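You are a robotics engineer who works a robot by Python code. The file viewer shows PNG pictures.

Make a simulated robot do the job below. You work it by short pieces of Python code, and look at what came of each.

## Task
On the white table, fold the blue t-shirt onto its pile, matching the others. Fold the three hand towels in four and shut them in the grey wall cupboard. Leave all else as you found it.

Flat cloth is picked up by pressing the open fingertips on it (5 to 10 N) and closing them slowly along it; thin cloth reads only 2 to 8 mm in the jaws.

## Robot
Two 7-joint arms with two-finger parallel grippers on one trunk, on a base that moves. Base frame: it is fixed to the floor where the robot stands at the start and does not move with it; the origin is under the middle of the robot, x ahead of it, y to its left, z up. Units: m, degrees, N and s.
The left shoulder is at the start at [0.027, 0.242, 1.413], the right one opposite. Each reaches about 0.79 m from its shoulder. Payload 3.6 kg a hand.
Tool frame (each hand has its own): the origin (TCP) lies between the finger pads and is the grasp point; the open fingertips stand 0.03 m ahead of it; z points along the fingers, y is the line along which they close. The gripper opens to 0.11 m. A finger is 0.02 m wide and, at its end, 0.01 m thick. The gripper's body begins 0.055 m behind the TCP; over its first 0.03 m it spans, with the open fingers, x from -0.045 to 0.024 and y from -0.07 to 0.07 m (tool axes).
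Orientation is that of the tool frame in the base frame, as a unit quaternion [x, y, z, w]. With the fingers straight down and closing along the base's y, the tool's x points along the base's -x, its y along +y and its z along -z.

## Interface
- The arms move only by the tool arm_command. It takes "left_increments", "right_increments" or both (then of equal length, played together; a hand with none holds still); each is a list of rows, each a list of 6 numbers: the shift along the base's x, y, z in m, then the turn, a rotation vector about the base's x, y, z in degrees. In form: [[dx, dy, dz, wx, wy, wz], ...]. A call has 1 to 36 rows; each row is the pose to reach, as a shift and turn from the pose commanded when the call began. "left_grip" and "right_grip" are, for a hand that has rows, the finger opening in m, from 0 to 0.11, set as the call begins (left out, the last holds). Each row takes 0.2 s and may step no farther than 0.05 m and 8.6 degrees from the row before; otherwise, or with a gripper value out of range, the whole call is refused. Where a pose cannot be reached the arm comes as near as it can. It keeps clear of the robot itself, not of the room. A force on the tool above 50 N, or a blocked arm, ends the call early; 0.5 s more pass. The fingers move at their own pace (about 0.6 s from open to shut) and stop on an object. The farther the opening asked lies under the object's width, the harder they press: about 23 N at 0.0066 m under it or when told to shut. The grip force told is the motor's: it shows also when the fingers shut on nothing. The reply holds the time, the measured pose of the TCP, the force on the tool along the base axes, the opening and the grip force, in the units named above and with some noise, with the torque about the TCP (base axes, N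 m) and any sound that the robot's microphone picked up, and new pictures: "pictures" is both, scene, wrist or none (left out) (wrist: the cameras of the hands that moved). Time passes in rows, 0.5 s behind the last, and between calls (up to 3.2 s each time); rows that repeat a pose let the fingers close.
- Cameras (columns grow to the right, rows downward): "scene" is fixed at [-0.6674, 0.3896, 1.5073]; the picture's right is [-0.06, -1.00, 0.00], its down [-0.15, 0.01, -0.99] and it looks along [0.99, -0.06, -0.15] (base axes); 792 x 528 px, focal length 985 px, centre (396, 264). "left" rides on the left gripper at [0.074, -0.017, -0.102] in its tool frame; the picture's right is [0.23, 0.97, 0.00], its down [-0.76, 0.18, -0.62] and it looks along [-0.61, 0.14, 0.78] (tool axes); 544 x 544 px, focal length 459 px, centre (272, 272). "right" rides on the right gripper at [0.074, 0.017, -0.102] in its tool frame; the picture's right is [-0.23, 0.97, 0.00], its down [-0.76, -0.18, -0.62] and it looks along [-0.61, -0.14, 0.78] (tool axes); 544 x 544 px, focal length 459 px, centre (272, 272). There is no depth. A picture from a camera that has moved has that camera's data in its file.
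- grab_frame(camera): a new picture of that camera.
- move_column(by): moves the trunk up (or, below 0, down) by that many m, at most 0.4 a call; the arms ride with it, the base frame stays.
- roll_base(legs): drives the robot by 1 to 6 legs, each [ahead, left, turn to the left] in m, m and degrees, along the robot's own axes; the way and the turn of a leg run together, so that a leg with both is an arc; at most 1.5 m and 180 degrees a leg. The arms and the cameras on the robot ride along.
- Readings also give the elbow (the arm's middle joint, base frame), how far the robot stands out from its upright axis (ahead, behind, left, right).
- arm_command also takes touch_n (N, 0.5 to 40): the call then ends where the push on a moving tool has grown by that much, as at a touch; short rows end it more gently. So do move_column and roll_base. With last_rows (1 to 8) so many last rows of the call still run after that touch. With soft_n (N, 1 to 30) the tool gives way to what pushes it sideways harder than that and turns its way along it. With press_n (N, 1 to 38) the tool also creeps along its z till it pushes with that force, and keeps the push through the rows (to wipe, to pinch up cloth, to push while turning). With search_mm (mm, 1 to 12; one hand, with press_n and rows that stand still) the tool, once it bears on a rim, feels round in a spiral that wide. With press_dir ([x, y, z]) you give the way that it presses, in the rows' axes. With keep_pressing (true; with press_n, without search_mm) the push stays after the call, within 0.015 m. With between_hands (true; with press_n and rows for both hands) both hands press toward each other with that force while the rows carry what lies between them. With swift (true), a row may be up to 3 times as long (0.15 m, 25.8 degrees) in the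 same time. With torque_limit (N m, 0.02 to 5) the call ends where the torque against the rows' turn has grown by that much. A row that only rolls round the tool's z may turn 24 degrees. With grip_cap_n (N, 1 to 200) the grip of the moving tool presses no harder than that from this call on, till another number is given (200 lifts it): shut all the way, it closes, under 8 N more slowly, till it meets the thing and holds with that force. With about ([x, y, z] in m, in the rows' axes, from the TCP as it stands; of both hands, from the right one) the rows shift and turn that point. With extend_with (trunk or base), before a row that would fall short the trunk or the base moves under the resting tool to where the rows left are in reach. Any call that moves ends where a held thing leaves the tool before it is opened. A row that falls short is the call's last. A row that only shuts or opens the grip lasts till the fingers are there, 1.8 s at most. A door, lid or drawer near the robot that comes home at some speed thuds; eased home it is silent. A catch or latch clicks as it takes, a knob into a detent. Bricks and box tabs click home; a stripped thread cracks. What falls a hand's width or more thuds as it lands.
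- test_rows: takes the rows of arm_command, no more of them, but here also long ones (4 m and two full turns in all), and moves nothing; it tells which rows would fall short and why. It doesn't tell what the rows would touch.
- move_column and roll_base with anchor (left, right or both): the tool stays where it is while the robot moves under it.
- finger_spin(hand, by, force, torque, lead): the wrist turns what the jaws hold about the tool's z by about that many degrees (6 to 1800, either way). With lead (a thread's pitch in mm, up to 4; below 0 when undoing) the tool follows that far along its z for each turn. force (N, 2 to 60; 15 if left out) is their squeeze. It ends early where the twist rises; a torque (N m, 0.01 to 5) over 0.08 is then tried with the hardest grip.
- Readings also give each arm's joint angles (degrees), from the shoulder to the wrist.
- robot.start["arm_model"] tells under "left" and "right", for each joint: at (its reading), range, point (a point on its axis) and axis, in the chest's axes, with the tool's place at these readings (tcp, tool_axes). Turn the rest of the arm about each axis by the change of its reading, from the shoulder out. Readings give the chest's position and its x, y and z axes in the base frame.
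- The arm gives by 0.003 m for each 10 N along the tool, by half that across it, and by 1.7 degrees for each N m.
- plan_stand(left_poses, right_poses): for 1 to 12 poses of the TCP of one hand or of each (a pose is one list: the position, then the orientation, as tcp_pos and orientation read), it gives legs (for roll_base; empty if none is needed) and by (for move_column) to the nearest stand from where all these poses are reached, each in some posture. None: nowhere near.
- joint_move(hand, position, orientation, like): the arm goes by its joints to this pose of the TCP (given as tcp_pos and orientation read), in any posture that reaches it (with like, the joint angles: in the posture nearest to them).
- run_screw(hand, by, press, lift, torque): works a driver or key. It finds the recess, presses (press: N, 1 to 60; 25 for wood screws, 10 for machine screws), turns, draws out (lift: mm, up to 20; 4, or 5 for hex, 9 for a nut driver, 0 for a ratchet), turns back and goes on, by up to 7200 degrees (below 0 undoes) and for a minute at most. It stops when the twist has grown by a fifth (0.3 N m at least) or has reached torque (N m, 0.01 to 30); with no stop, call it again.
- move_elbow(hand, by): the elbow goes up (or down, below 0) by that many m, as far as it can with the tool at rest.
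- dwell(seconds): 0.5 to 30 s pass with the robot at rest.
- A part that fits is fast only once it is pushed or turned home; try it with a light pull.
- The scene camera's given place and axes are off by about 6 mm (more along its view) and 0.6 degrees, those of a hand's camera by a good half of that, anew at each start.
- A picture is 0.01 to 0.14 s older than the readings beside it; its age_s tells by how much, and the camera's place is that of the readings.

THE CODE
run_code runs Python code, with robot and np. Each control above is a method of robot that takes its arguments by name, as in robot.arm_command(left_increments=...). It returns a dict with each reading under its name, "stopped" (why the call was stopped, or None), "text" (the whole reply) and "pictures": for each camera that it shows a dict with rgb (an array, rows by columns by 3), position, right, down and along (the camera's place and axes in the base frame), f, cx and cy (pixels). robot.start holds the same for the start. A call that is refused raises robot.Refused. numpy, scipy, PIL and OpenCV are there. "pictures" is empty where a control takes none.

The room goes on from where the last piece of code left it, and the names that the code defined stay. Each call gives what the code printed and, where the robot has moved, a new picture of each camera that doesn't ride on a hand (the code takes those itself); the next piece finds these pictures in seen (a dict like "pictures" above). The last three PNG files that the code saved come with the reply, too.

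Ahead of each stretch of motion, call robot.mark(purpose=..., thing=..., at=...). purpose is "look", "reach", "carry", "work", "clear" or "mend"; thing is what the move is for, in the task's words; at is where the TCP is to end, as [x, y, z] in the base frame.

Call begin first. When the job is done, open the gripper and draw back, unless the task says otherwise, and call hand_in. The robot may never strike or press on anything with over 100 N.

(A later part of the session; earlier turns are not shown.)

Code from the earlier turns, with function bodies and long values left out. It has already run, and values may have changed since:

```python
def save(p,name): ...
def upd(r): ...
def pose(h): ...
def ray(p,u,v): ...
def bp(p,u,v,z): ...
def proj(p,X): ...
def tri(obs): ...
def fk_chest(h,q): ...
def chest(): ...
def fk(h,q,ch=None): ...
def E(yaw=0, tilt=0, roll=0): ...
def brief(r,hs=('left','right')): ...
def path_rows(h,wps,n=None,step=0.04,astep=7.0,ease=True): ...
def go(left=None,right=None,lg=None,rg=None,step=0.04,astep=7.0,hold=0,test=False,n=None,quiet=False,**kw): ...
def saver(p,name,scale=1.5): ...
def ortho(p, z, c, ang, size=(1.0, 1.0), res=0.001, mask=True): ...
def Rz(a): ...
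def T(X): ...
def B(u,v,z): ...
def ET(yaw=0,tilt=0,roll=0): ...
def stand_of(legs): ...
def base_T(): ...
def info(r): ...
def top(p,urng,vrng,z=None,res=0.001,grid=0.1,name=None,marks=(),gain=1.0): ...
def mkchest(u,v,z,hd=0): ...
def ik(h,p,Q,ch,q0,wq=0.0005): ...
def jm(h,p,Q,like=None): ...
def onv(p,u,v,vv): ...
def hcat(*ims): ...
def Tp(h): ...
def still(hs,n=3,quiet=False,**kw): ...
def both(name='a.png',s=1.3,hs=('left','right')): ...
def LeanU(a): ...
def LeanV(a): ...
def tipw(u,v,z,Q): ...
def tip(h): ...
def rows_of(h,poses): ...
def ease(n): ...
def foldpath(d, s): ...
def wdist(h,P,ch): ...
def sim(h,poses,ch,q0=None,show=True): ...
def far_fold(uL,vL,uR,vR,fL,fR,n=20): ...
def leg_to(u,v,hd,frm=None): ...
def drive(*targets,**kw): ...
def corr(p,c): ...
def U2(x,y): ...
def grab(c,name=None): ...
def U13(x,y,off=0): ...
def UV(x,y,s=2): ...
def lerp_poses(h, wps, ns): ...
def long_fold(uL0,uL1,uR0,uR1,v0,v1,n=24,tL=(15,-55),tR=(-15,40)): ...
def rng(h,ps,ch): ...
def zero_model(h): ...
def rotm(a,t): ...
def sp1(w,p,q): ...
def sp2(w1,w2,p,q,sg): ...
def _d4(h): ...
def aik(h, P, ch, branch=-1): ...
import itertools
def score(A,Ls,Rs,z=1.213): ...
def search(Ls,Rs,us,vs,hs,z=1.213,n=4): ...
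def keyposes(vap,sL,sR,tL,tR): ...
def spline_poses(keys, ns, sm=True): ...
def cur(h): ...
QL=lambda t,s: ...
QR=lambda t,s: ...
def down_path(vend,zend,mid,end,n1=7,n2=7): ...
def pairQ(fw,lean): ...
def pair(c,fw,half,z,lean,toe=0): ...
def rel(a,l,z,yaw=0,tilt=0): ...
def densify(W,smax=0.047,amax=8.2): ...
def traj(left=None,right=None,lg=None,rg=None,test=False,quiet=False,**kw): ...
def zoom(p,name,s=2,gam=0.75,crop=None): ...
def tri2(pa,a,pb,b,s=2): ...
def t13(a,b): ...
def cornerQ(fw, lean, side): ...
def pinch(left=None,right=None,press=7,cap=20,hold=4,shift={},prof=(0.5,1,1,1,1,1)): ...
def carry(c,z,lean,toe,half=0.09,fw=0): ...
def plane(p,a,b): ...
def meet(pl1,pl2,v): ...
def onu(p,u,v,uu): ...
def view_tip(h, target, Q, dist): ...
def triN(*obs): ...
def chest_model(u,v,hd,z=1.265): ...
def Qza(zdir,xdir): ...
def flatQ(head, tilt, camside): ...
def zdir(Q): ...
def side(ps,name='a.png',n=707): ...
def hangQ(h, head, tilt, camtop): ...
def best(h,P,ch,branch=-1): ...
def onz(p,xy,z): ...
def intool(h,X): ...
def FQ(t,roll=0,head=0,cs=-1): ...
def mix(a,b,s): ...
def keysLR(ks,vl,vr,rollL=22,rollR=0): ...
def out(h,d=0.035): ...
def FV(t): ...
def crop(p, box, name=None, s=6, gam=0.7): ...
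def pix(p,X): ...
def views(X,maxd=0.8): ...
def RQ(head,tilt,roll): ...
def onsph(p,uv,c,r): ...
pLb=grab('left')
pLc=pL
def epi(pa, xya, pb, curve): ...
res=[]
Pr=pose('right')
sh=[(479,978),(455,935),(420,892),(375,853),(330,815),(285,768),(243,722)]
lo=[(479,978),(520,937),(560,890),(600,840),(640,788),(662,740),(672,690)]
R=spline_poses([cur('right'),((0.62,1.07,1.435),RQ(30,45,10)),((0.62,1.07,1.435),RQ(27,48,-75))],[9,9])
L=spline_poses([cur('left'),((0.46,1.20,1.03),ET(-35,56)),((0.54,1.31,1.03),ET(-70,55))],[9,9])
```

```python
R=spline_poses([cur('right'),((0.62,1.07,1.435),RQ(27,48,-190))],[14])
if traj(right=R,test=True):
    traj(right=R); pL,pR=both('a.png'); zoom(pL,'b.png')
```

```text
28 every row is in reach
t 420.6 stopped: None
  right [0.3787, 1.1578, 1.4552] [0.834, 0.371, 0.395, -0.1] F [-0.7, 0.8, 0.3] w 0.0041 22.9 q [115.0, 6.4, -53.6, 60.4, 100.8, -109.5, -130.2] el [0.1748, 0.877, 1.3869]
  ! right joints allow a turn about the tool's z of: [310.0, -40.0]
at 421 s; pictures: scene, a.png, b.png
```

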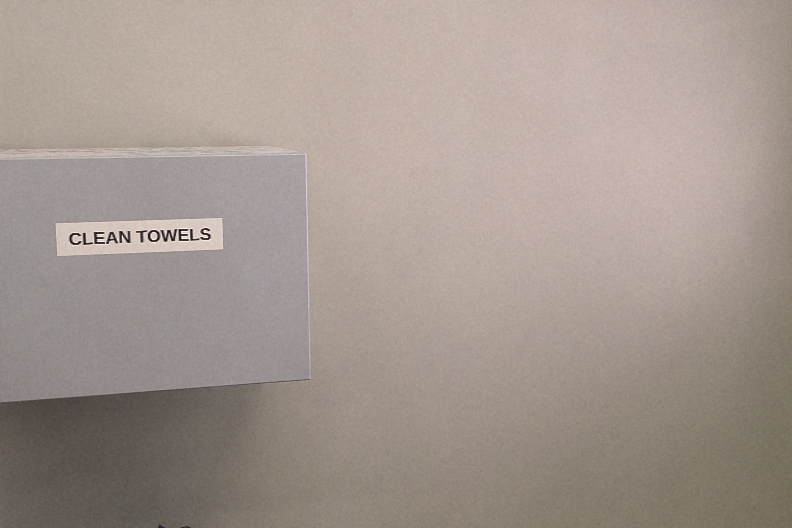

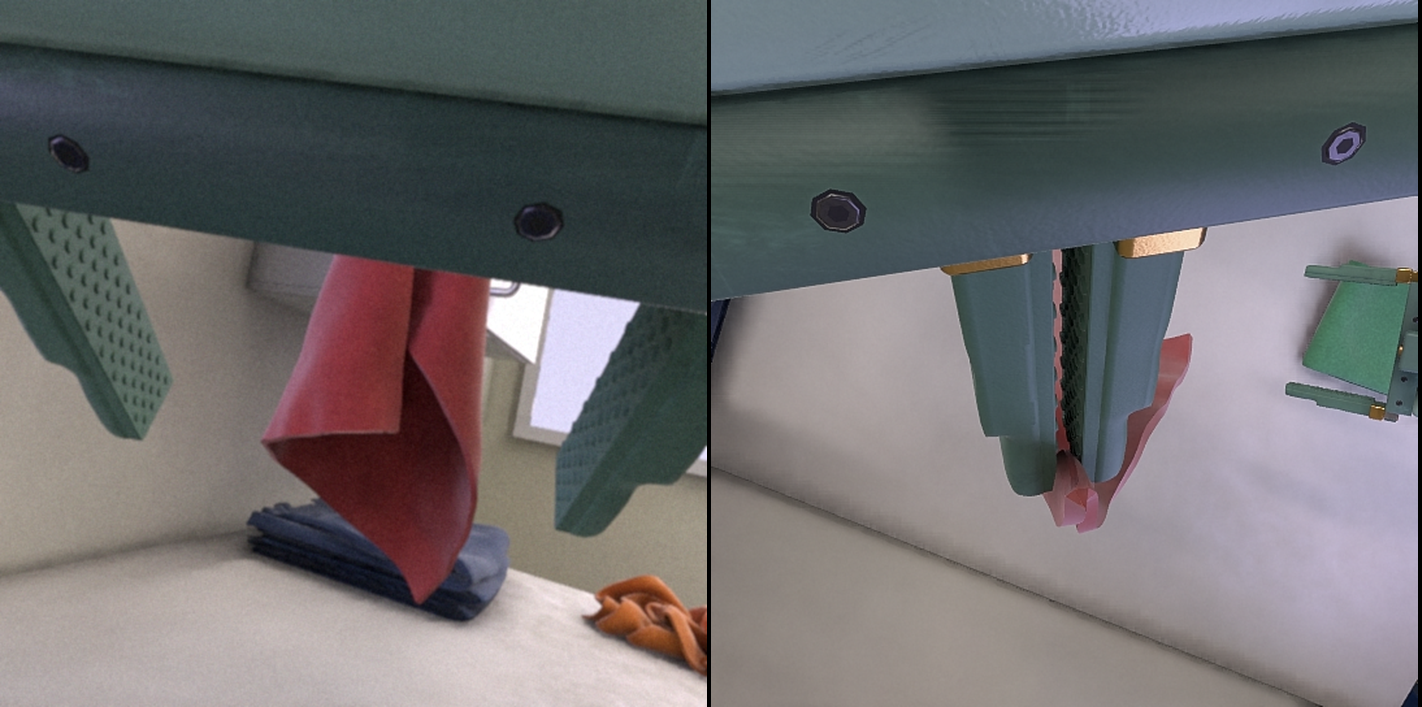

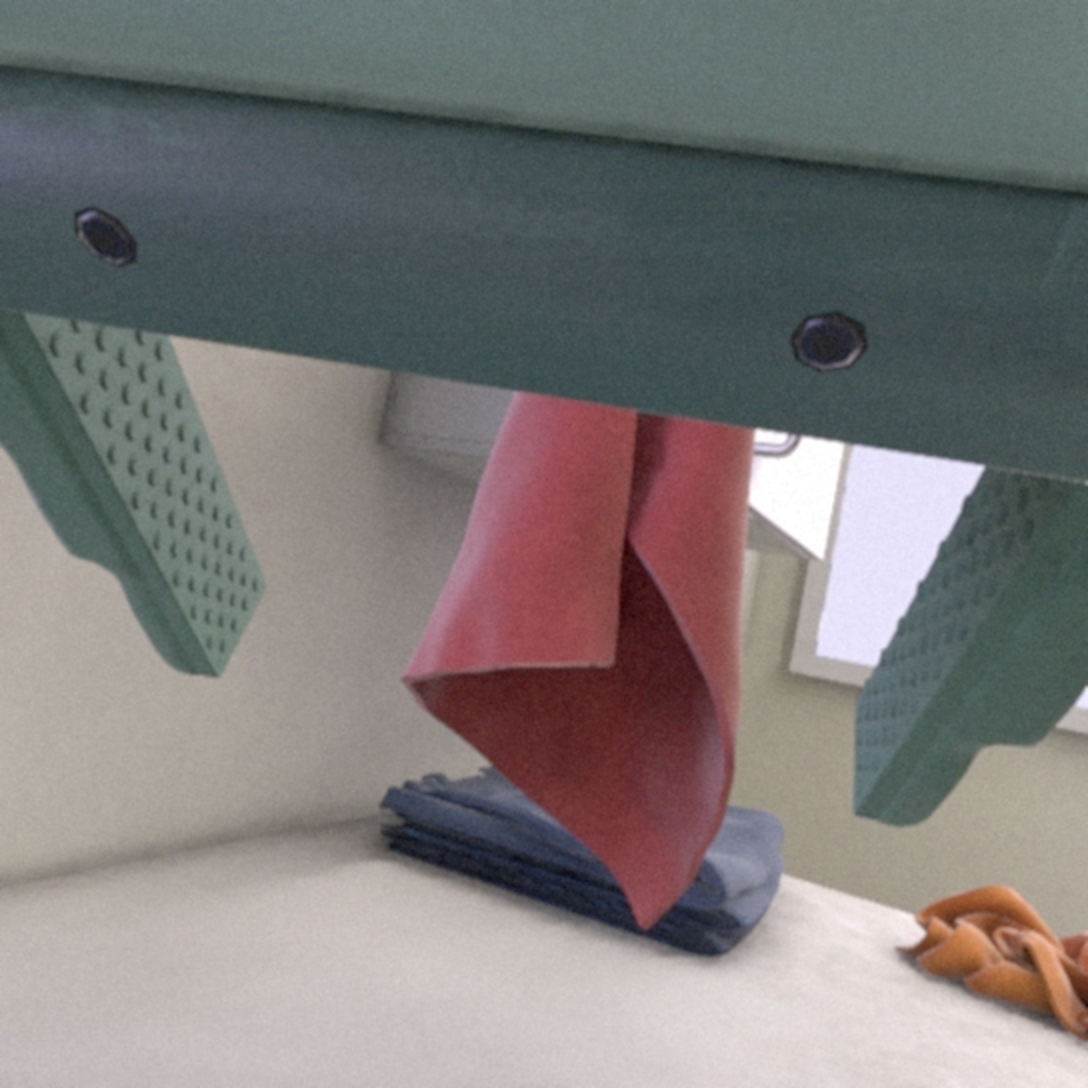

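```python
pLd=pL; pRd=pR
def R2x(x,y): return ((x-711)/1.3*2,y/1.3*2)
print('R3',triN((pL,(611,664)),(pR,R2x(1190,337))))
edge=[R2x(*q) for q in ((1190,337),(1190,372),(1175,400),(1155,440),(1130,480),(1105,520))]
for xy in ((580,665),(540,665),(500,667),(450,673),(410,680)): print(xy,epi(pL,xy,pR,edge))
crop(pR,(560,440,800,840),'a.png',s=5)
print(onsph(pL,UV(611,664),tip('right'),0.425),onsph(pL,UV(611,664),tip('right'),0.435))
```

```text
R3 (array([0.582, 1.204, 1.029]), [[15.5, 5.1], [-0.3, 7.6]])
(580, 665) (array([0.586, 1.207, 1.027]), array([737., 518.]), [[8.5, 2.9], [-0.0, 4.2]])
(540, 665) (array([0.591, 1.21 , 1.024]), array([737., 518.]), [[-0.5, -0.1], [0.0, -0.2]])
(500, 667) (array([0.601, 1.216, 1.021]), array([737., 537.]), [[0.3, 0.1], [0.0, 0.1]])
(450, 673) (array([0.613, 1.223, 1.017]), array([737., 557.]), [[0.4, 0.2], [0.0, 0.2]])
(410, 680) (array([0.622, 1.228, 1.013]), array([737., 572.]), [[0.2, 0.1], [0.0, 0.1]])
[array([0.583, 1.18 , 1.026]), array([0.649, 1.021, 1.014])] [array([0.567, 1.217, 1.029]), array([0.665, 0.984, 1.011])]
at 421 s; pictures: a.png
```

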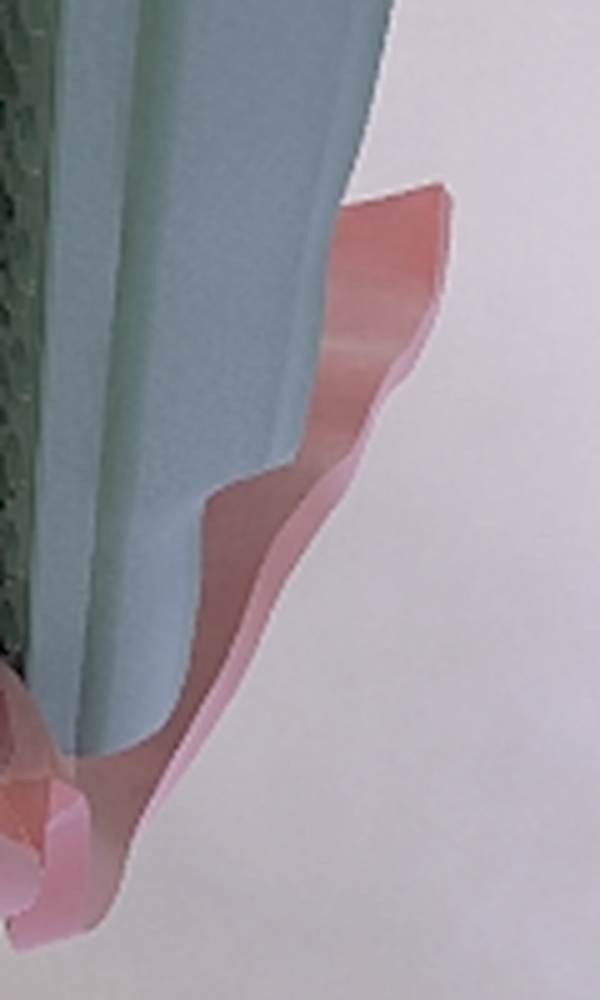

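```python
pL,pR=both('a.png'); zoom(pL,'b.png')
print(onsph(pRd,U13(1190,337,711),tip('right'),0.27),onsph(pRd,U13(1190,337,711),tip('right'),0.43))
```

```text
[array([0.579, 1.01 , 1.695]), array([0.588, 1.162, 1.183])] [array([0.576, 0.964, 1.849]), array([0.591, 1.208, 1.029])]
at 424 s; pictures: a.png, b.png
```

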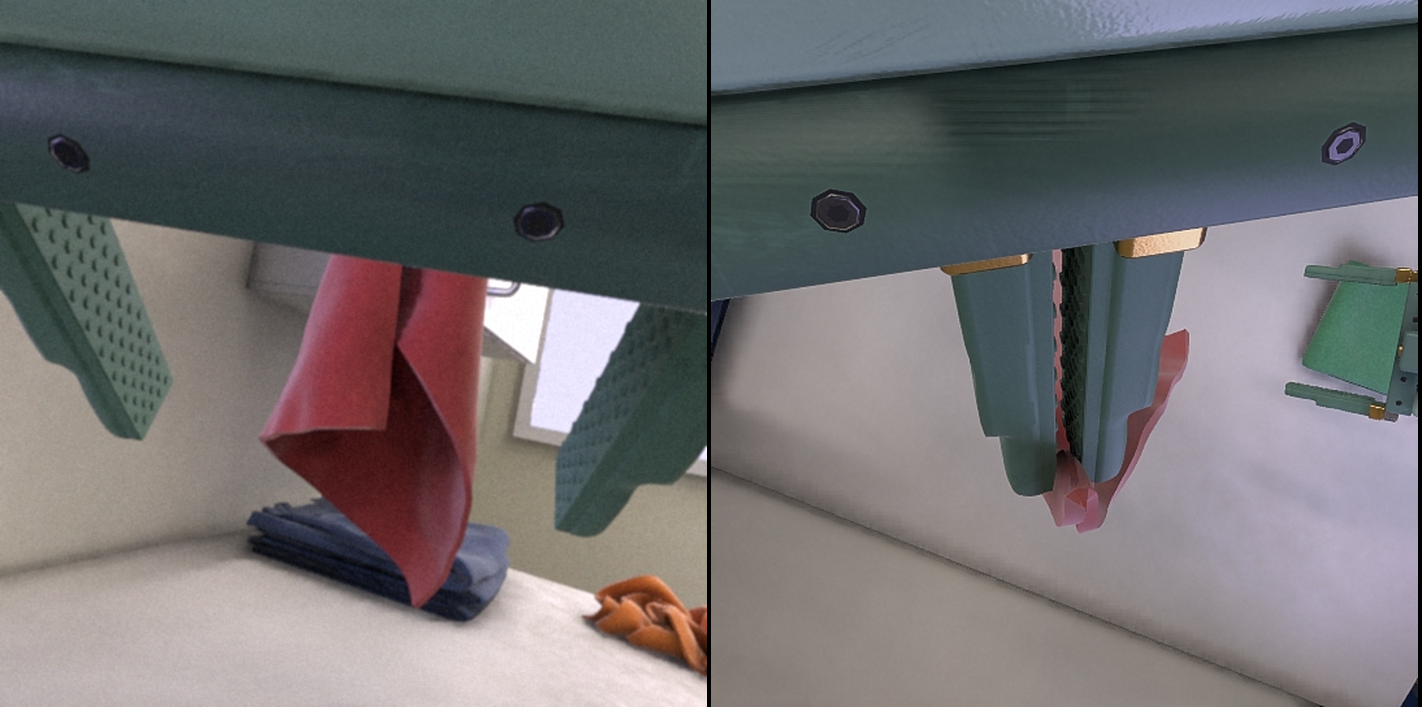

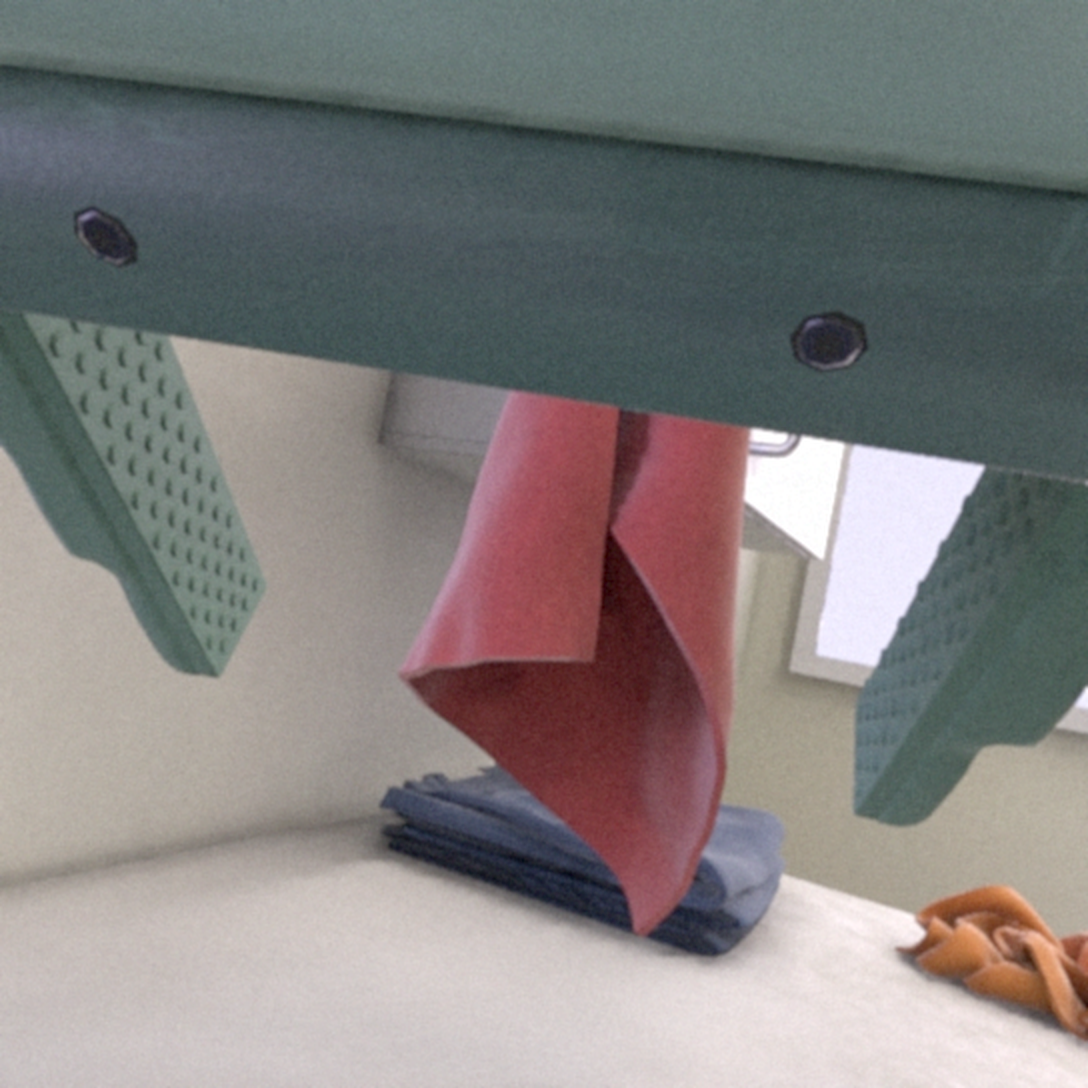

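```python
pLe=pL
L=spline_poses([cur('left'),((0.49,1.21,1.03),ET(-38,60)),((0.515,1.115,1.03),ET(-5,66))],[5,6])
if traj(left=L,test=True):
    robot.mark(purpose='reach',thing='red hand towel, second corner',at=B(0.61,1.105,1.035).tolist())
    traj(left=L,lg=0.08); pL=grab('left'); zoom(pL,'b.png')
```

```text
12 every row is in reach
t 426.4 stopped: None
  left [0.2572, 1.1913, 1.0425] [-0.047, 0.837, 0.031, 0.544] F [-0.7, 1.4, -1.2] w 0.0798 0.0 q [25.3, 8.7, -48.9, 120.2, 3.7, -95.1, 72.5] el [-0.0878, 1.355, 0.977]
  ! left joints allow a turn about the tool's z of: [350.0, -50.0]
at 427 s; pictures: scene, b.png
```

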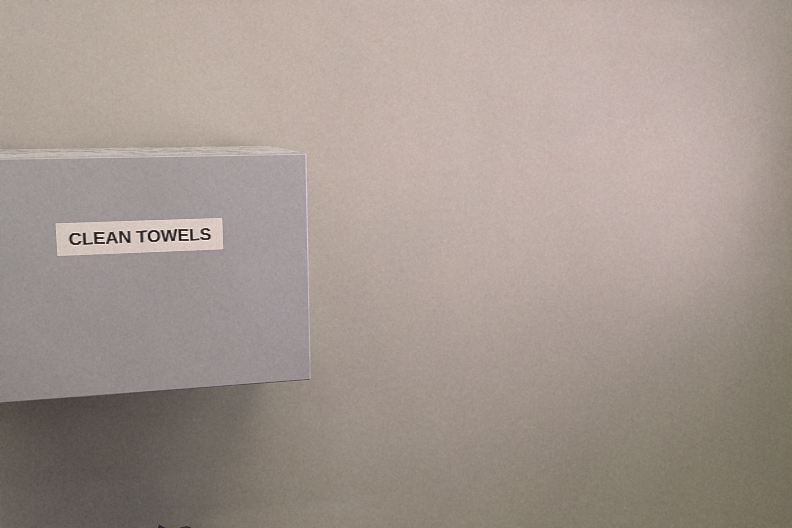

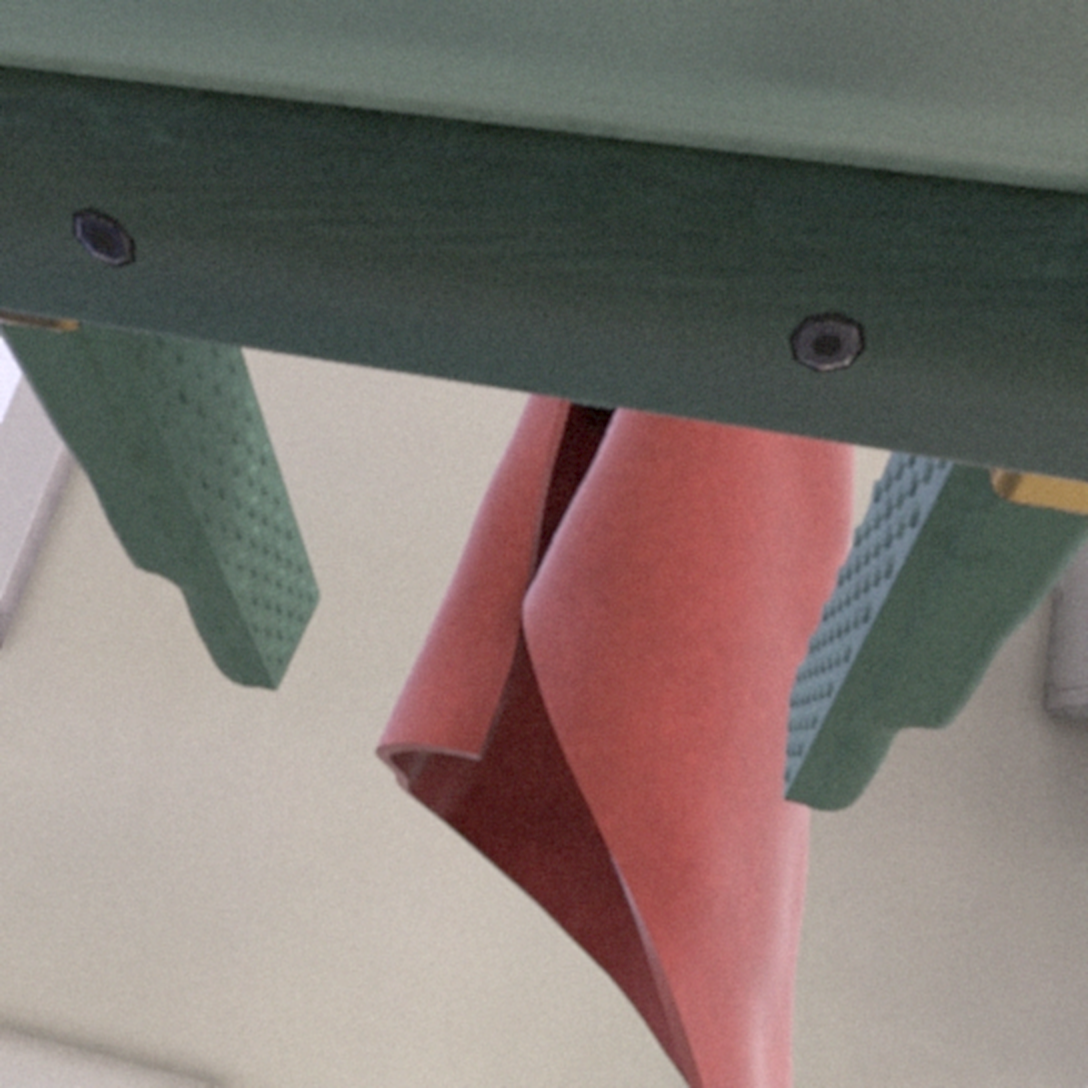

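```python
pLf=pL
print('R3',triN((pLe,(593,660)),(pLf,(483,757))))
cv=[(483,757),(455,750),(420,745),(390,746),(378,752),(388,768),(410,792)]
for xy in ((560,659),(520,658),(480,660),(440,666)): print('flap',epi(pLe,xy,pLf,cv))
oe=[(618,410),(590,470),(555,545),(524,605),(528,650),(560,735),(600,830),(640,930),(690,1080)]
for xy in ((612,530),(640,580),(670,635),(700,690),(722,750),(715,830)): print('other',epi(pLe,xy,pLf,oe))
le=[(483,757),(500,700),(520,630),(540,530),(555,460),(570,402)]
for xy in ((598,620),(603,560),(610,480),(617,410)): print('long',epi(pLe,xy,pLf,le))
```

```text
R3 (array([0.612, 1.128, 1.02 ]), [[0.6, -2.7], [-1.1, 3.9]])
flap (array([0.625, 1.129, 1.019]), array([483., 757.]), [[0.3, -1.3], [-0.5, 1.7]])
flap (array([0.635, 1.141, 1.018]), array([445., 749.]), [[0.0, -0.0], [-0.0, -0.0]])
flap (array([0.643, 1.157, 1.016]), array([393., 746.]), [[0.0, 0.0], [-0.0, -0.0]])
flap (array([0.656, 1.162, 1.011]), array([383., 760.]), [[0.0, -0.0], [-0.0, 0.0]])
other (array([0.616, 1.123, 1.072]), array([543., 568.]), [[0.0, -0.0], [0.0, -0.0]])
other (array([0.601, 1.124, 1.055]), array([525., 617.]), [[0.0, 0.0], [0.0, -0.1]])
other (array([0.589, 1.115, 1.036]), array([543., 691.]), [[0.1, -0.2], [-0.1, 0.3]])
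other (array([0.577, 1.104, 1.018]), array([578., 778.]), [[-0.0, 0.1], [0.0, -0.2]])
other (array([0.569, 1.089, 0.996]), array([628., 899.]), [[0.0, 0.1], [0.0, -0.2]])
other (array([0.572, 1.071, 0.963]), array([ 690., 1080.]), [[0.0, 2.0], [1.1, -4.2]])
long (array([0.613, 1.127, 1.037]), array([504., 686.]), [[-0.0, 0.2], [0.1, -0.3]])
long (array([0.616, 1.126, 1.059]), array([524., 609.]), [[0.1, -0.3], [-0.1, 0.4]])
long (array([0.619, 1.126, 1.09 ]), array([545., 506.]), [[0.0, -0.0], [0.0, -0.0]])
long (array([0.621, 1.126, 1.117]), array([565., 422.]), [[0.0, -0.0], [0.0, 0.0]])
at 427 s; pictures: none, as the robot has not moved
```

```python
Qg=ET(-8,82)
L=spline_poses([cur('left'),((0.555,1.150,1.028),ET(-8,77)),((0.594,1.148,1.027),Qg)],[3,3])
if traj(left=L,test=True):
    traj(left=L,lg=0.04,quiet=True); pL=grab('left'); zoom(pL,'b.png')
```

```text
7 every row is in reach
at 430 s; pictures: scene, b.png
```

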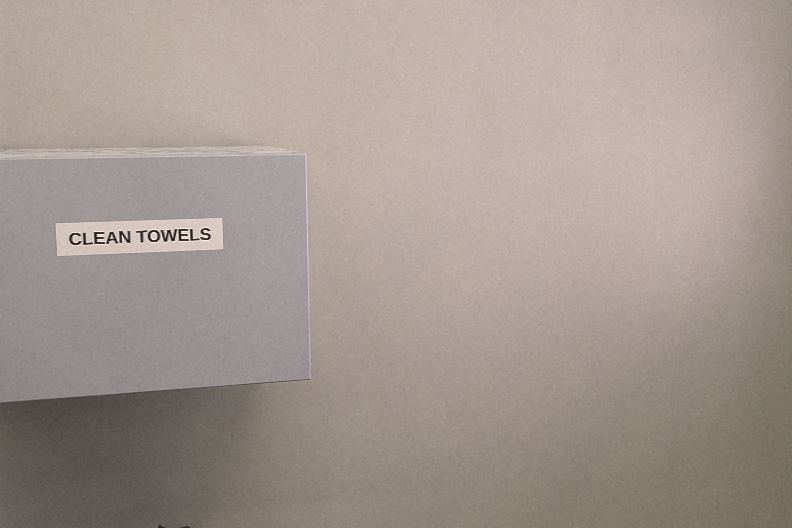

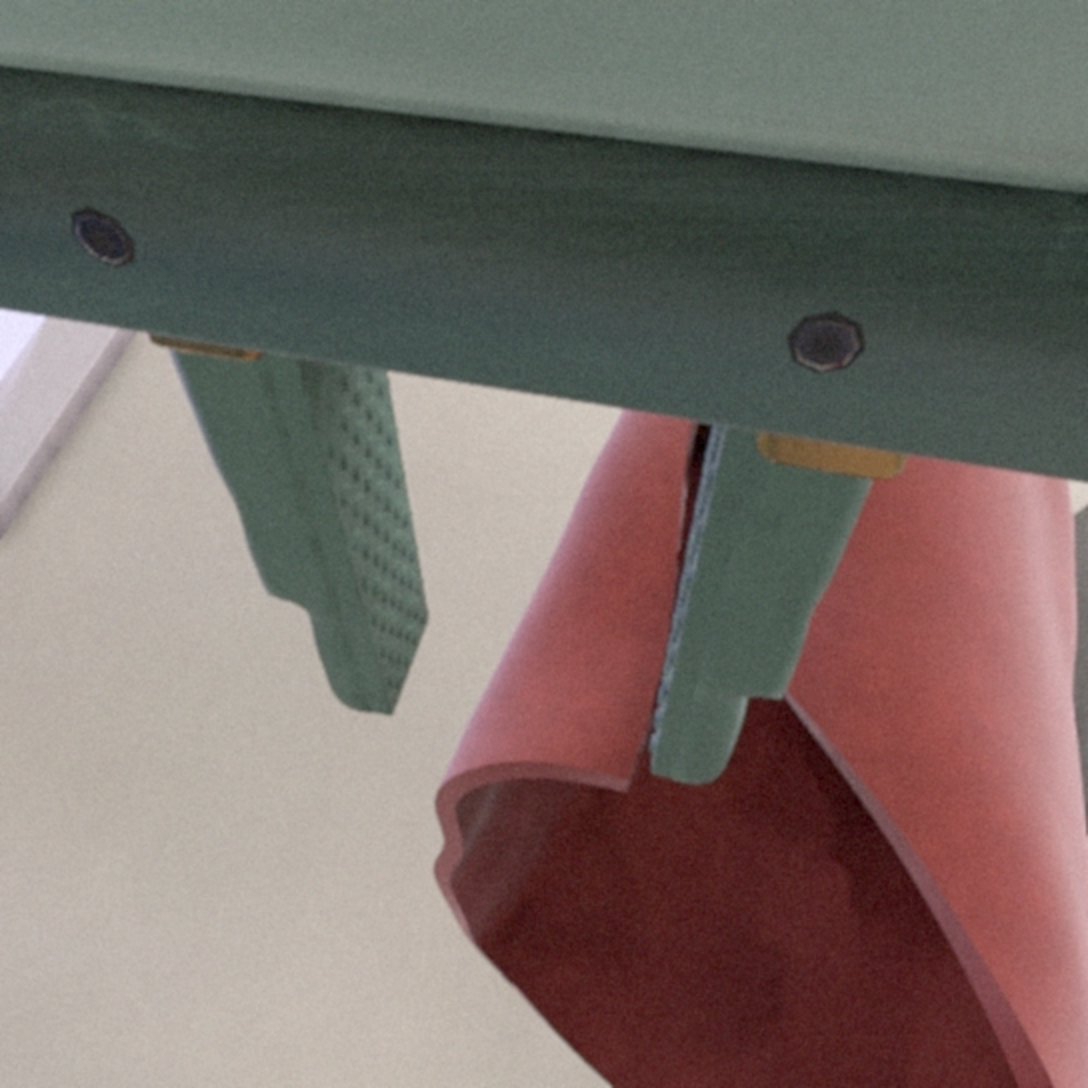

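```python
pLg=pL
for o in (((pLe,(593,660)),(pLg,(630,790))),((pLf,(483,757)),(pLg,(630,790)))): print('R3',triN(*o))
cv=[(630,787),(590,778),(540,771),(490,773),(455,788),(444,810),(452,845),(442,875),(470,935)]
for xy in ((560,659),(520,658),(480,660),(440,666)): print('flap',epi(pLe,xy,pLg,cv))
print(tip('left'))
```

```text
R3 (array([0.612, 1.128, 1.022]), [[0.4, -0.7], [-0.6, 1.5]])
R3 (array([0.606, 1.128, 1.019]), [[1.3, 1.6], [-2.0, -2.5]])
flap (array([0.617, 1.145, 1.021]), array([533., 771.]), [[0.0, 0.0], [0.1, -0.0]])
flap (array([0.627, 1.156, 1.02 ]), array([472., 781.]), [[0.0, 0.0], [0.0, -0.0]])
flap (array([0.641, 1.16 , 1.016]), array([445., 808.]), [[0.0, 0.0], [0.0, -0.0]])
flap (array([0.658, 1.158, 1.01 ]), array([448., 856.]), [[0.0, -0.0], [-0.0, 0.1]])
[0.593 1.149 1.027]
at 430 s; pictures: none, as the robot has not moved
```

```python
Qg=ET(10,82)
L=spline_poses([cur('left'),((0.598,1.148,1.027),ET(-4,82)),((0.641,1.149,1.027),Qg)],[2,4])
if traj(left=L,test=True):
    traj(left=L,lg=0.06,quiet=True); pL=grab('left'); zoom(pL,'b.png')
```

```text
7 every row is in reach
at 432 s; pictures: scene, b.png
```

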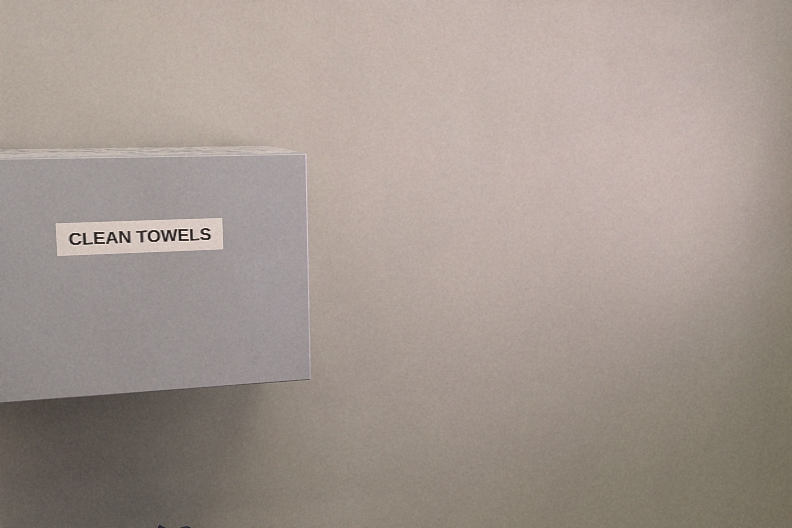

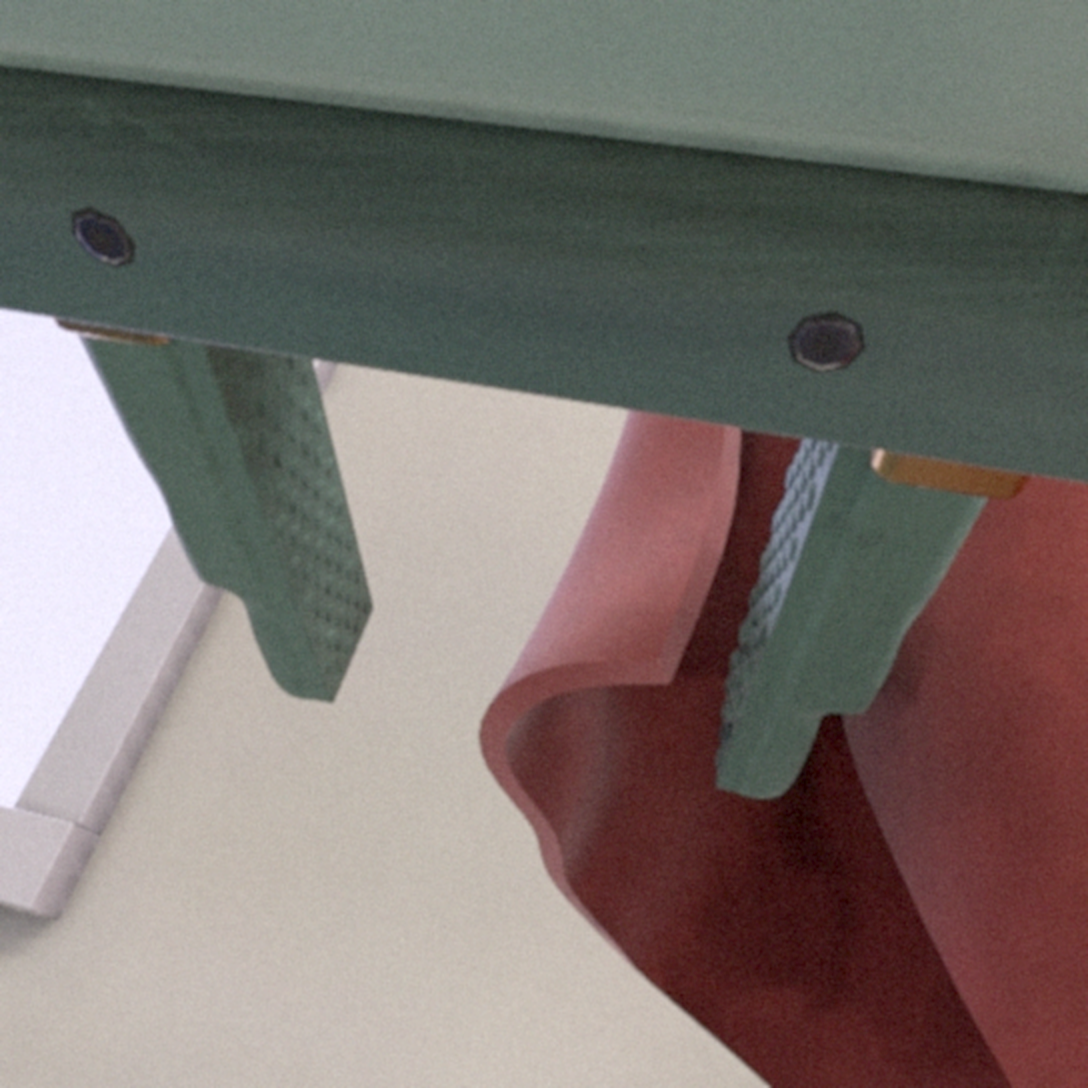

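```python
p,Q=pose('left'); P=(p+Q.apply([0,0,0.009]),Q)
rows=lerp_poses('left',[P],[1])+[P]*4
traj(left=rows,lg=0.0,grip_cap_n=200); pL=grab('left'); zoom(pL,'b.png')
```

```text
t 434.7 stopped: None
  left [0.382, 1.2449, 1.0297] [-0.139, 0.74, 0.123, 0.646] F [-1.7, 0.9, -1.2] w 0.0043 5.6 q [36.3, 3.0, -46.6, 85.7, -27.3, -72.7, 88.6] el [-0.03, 1.336, 1.0062]
  ! left joints allow a turn about the tool's z of: [340.0, -80.0]
at 435 s; pictures: scene, b.png
```

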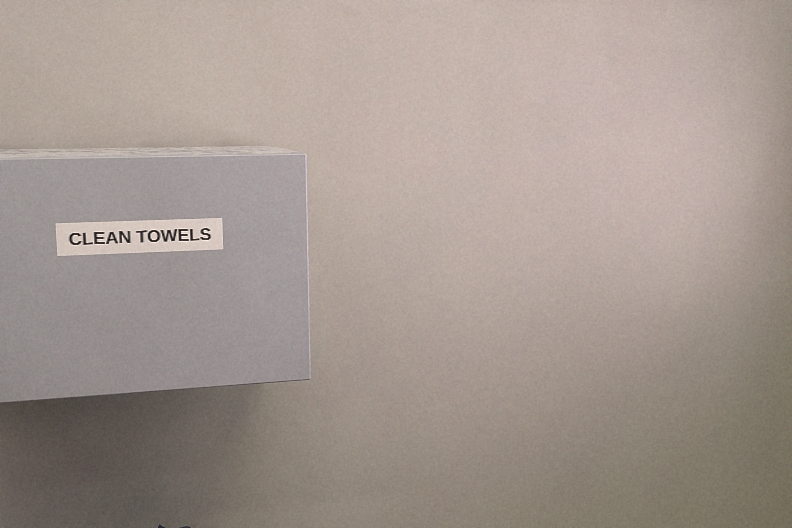

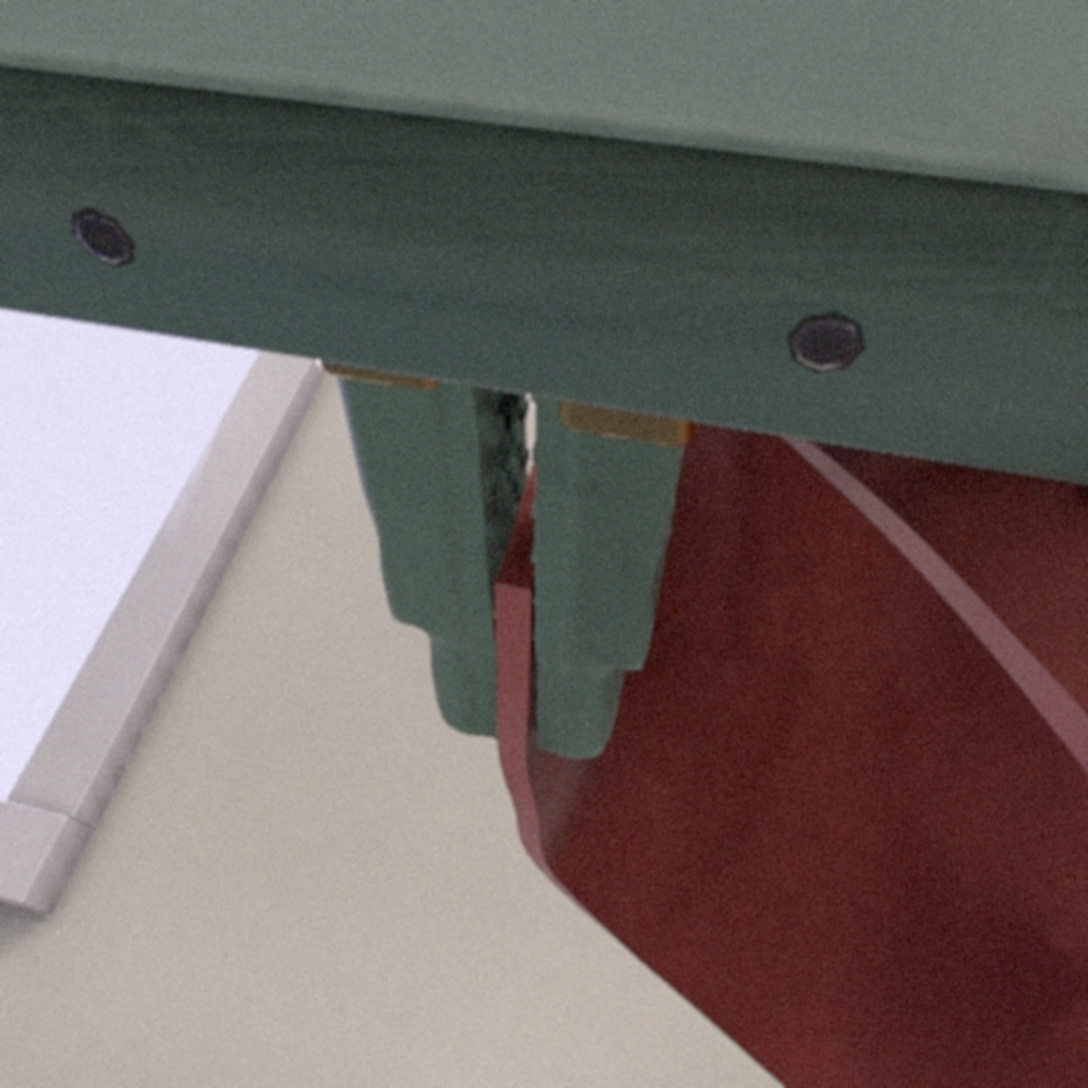

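```python
QL0=pose('left')[1]; QLh=RQ(0,58,105); QR0=pose('right')[1]
L=spline_poses([cur('left'),((0.62,1.21,1.10),mix(QL0,QLh,0.25)),((0.58,1.29,1.29),mix(QL0,QLh,0.7)),((0.56,1.29,1.44),QLh)],[5,7,7])
R=spline_poses([cur('right'),((0.615,1.05,1.425),QR0),((0.59,1.03,1.33),RQ(35,48,-180)),((0.56,1.08,1.17),RQ(50,48,-150))],[5,7,7])
print([round(float(np.linalg.norm((a[0]+0.03*a[1].apply([0,0,1]))-(b[0]+0.03*b[1].apply([0,0,1])))),3) for a,b in zip(L,R)])
if traj(L,R,test=True):
    robot.mark(purpose='work',thing='red hand towel: hang it from the flat-held corner',at=L[-1][0].tolist())
    traj(L,R); pL,pR=both('a.png')
```

```text
[0.414, 0.405, 0.394, 0.382, 0.369, 0.355, 0.337, 0.317, 0.299, 0.284, 0.274, 0.266, 0.261, 0.258, 0.261, 0.269, 0.284, 0.303, 0.328, 0.342]
20 every row is in reach
t 441.0 stopped: None
  left [0.269, 1.3705, 1.456] [0.637, 0.6, 0.412, 0.255] F [-0.8, 1.0, -1.4] w 0.0041 5.4 q [105.7, 31.8, -43.5, 99.1, 105.8, -139.6, -7.1] el [0.0248, 1.5021, 1.3339]
  right [0.3243, 1.1496, 1.1903] [0.878, 0.25, 0.285, -0.293] F [-0.9, 0.8, 0.5] w 0.0041 23.7 q [76.5, 25.7, -55.6, 103.5, 88.1, -86.2, -107.0] el [0.1898, 0.7762, 1.1848]
  ! left joints allow a turn about the tool's z of: [170.0, -180.0]
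  ! right joints allow a turn about the tool's z of: [280.0, -60.0]
at 441 s; pictures: scene, a.png
```

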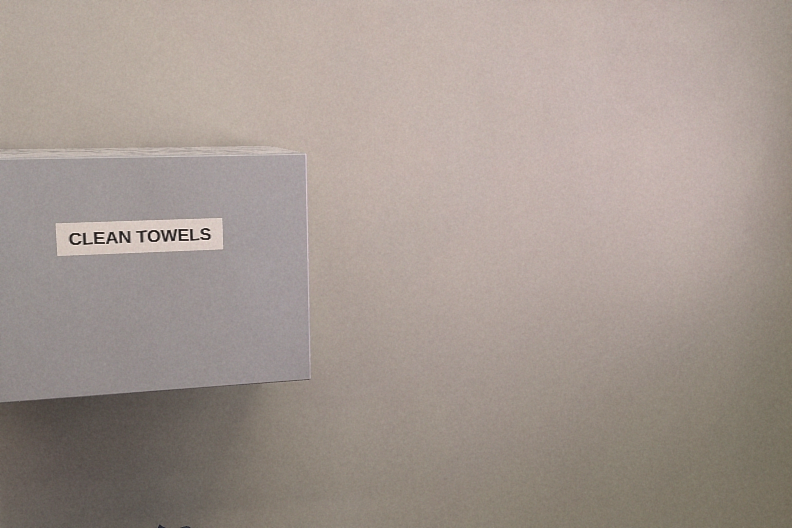

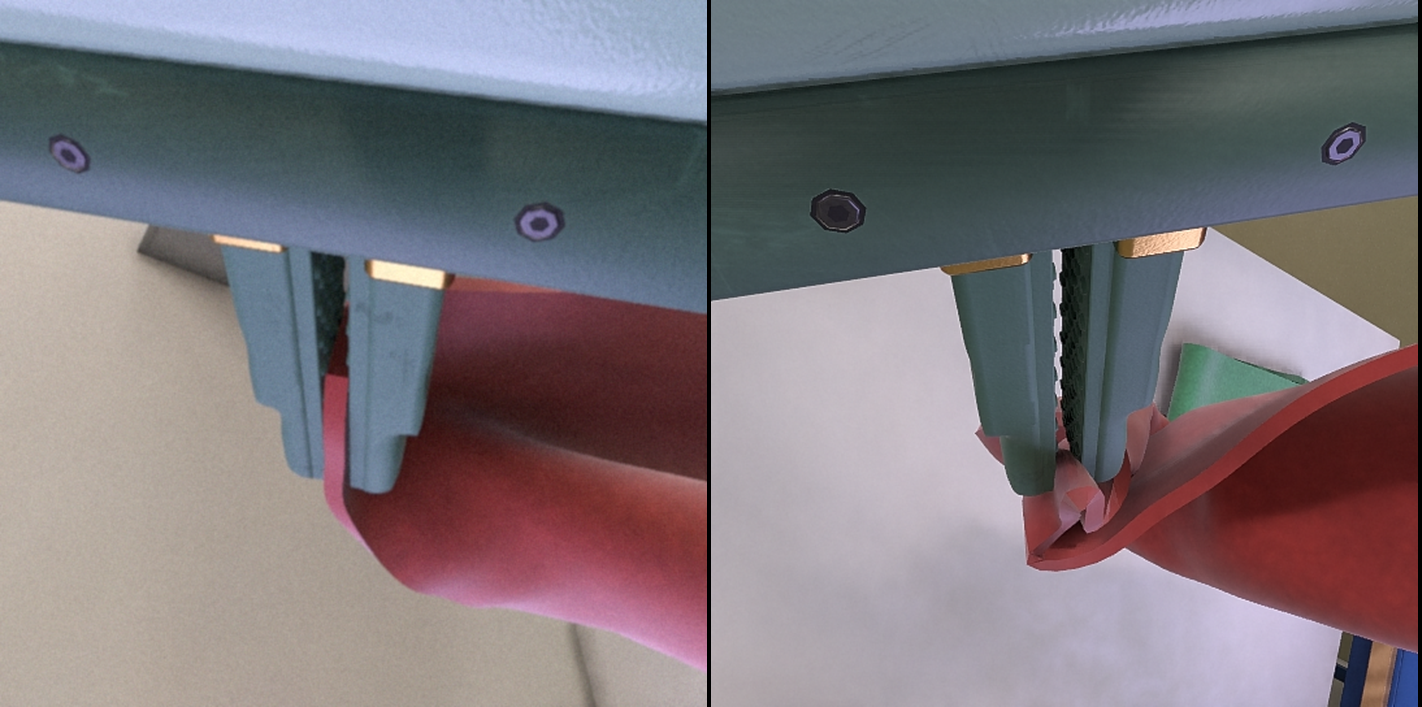

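```python
QR0=pose('right')[1]; QRw=ET(65,52)
R=spline_poses([cur('right'),cur('right'),((0.53,1.03,1.15),RQ(55,48,-110)),((0.49,1.07,1.025),QRw)],[2,5,11])
if traj(right=R,test=True):
    robot.mark(purpose='reach',thing='red hand towel, other corner of the long edge',at=B(0.53,1.22,1.03).tolist())
    traj(right=R,rg=0.10); pR=grab('right'); zoom(pR,'a.png')
```

```text
30 every row is in reach
t 451.8 stopped: None
  right [0.2636, 1.1226, 1.0437] [-0.558, 0.705, 0.274, 0.342] F [-0.9, 0.5, 0.6] w 0.0998 0.1 q [50.7, 34.5, -54.1, 112.6, 80.4, -66.0, 13.8] el [0.1239, 0.7179, 1.0859]
  ! right joints allow a turn about the tool's z of: [160.0, -190.0]
at 452 s; pictures: scene, a.png
```

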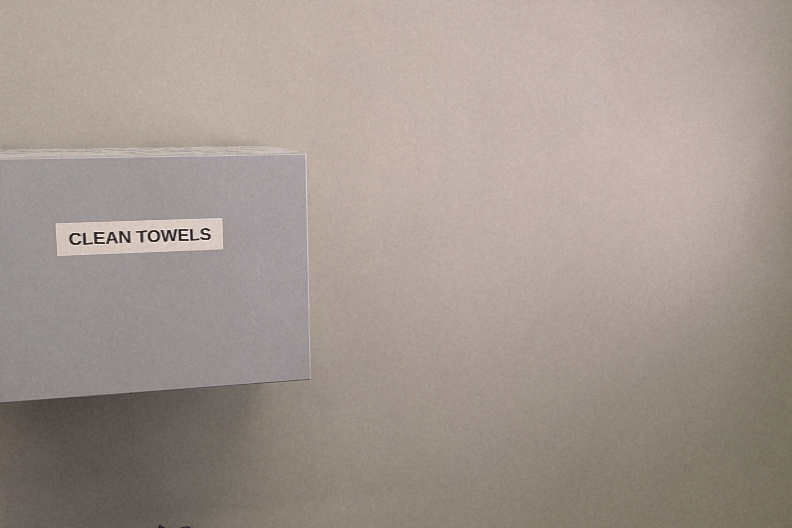

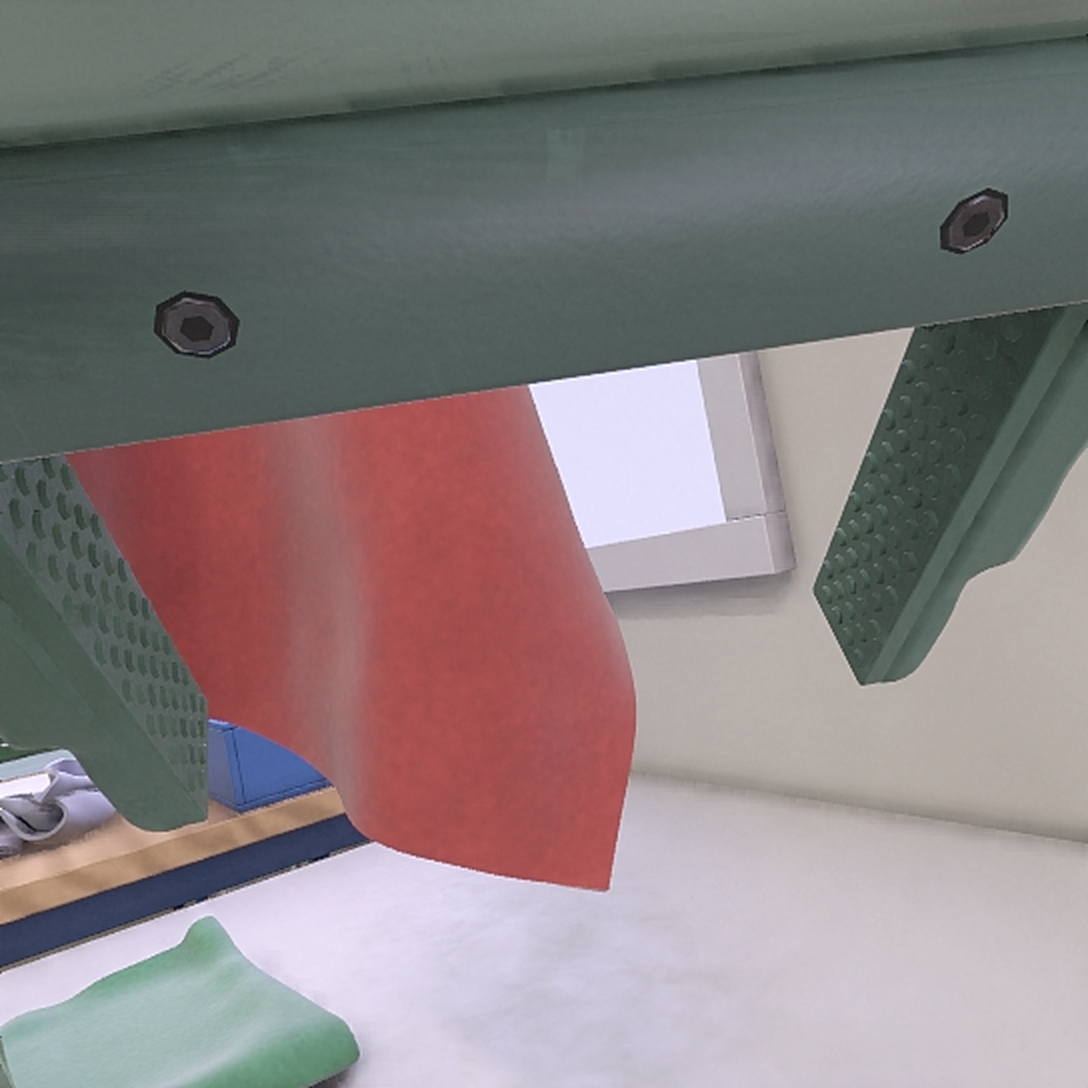

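```python
L=spline_poses([cur('left'),((0.57,1.31,1.44),RQ(52,55,105))],[9])
if traj(left=L,test=True):
    robot.mark(purpose='work',thing='red hand towel: turn its free corner to the right hand',at=L[-1][0].tolist())
    traj(left=L); pL,pR=both('a.png'); zoom(pR,'b.png')
```

```text
10 every row is in reach
t 457.9 stopped: None
  left [0.2894, 1.3747, 1.4566] [0.315, 0.83, 0.457, 0.047] F [-2.1, -0.1, -0.9] w 0.0041 5.1 q [139.3, 15.5, -103.1, 69.3, 130.5, -145.1, 39.3] el [0.002, 1.4039, 1.474]
  ! left joints allow a turn about the tool's z of: [220.0, -160.0]
at 458 s; pictures: scene, a.png, b.png
```

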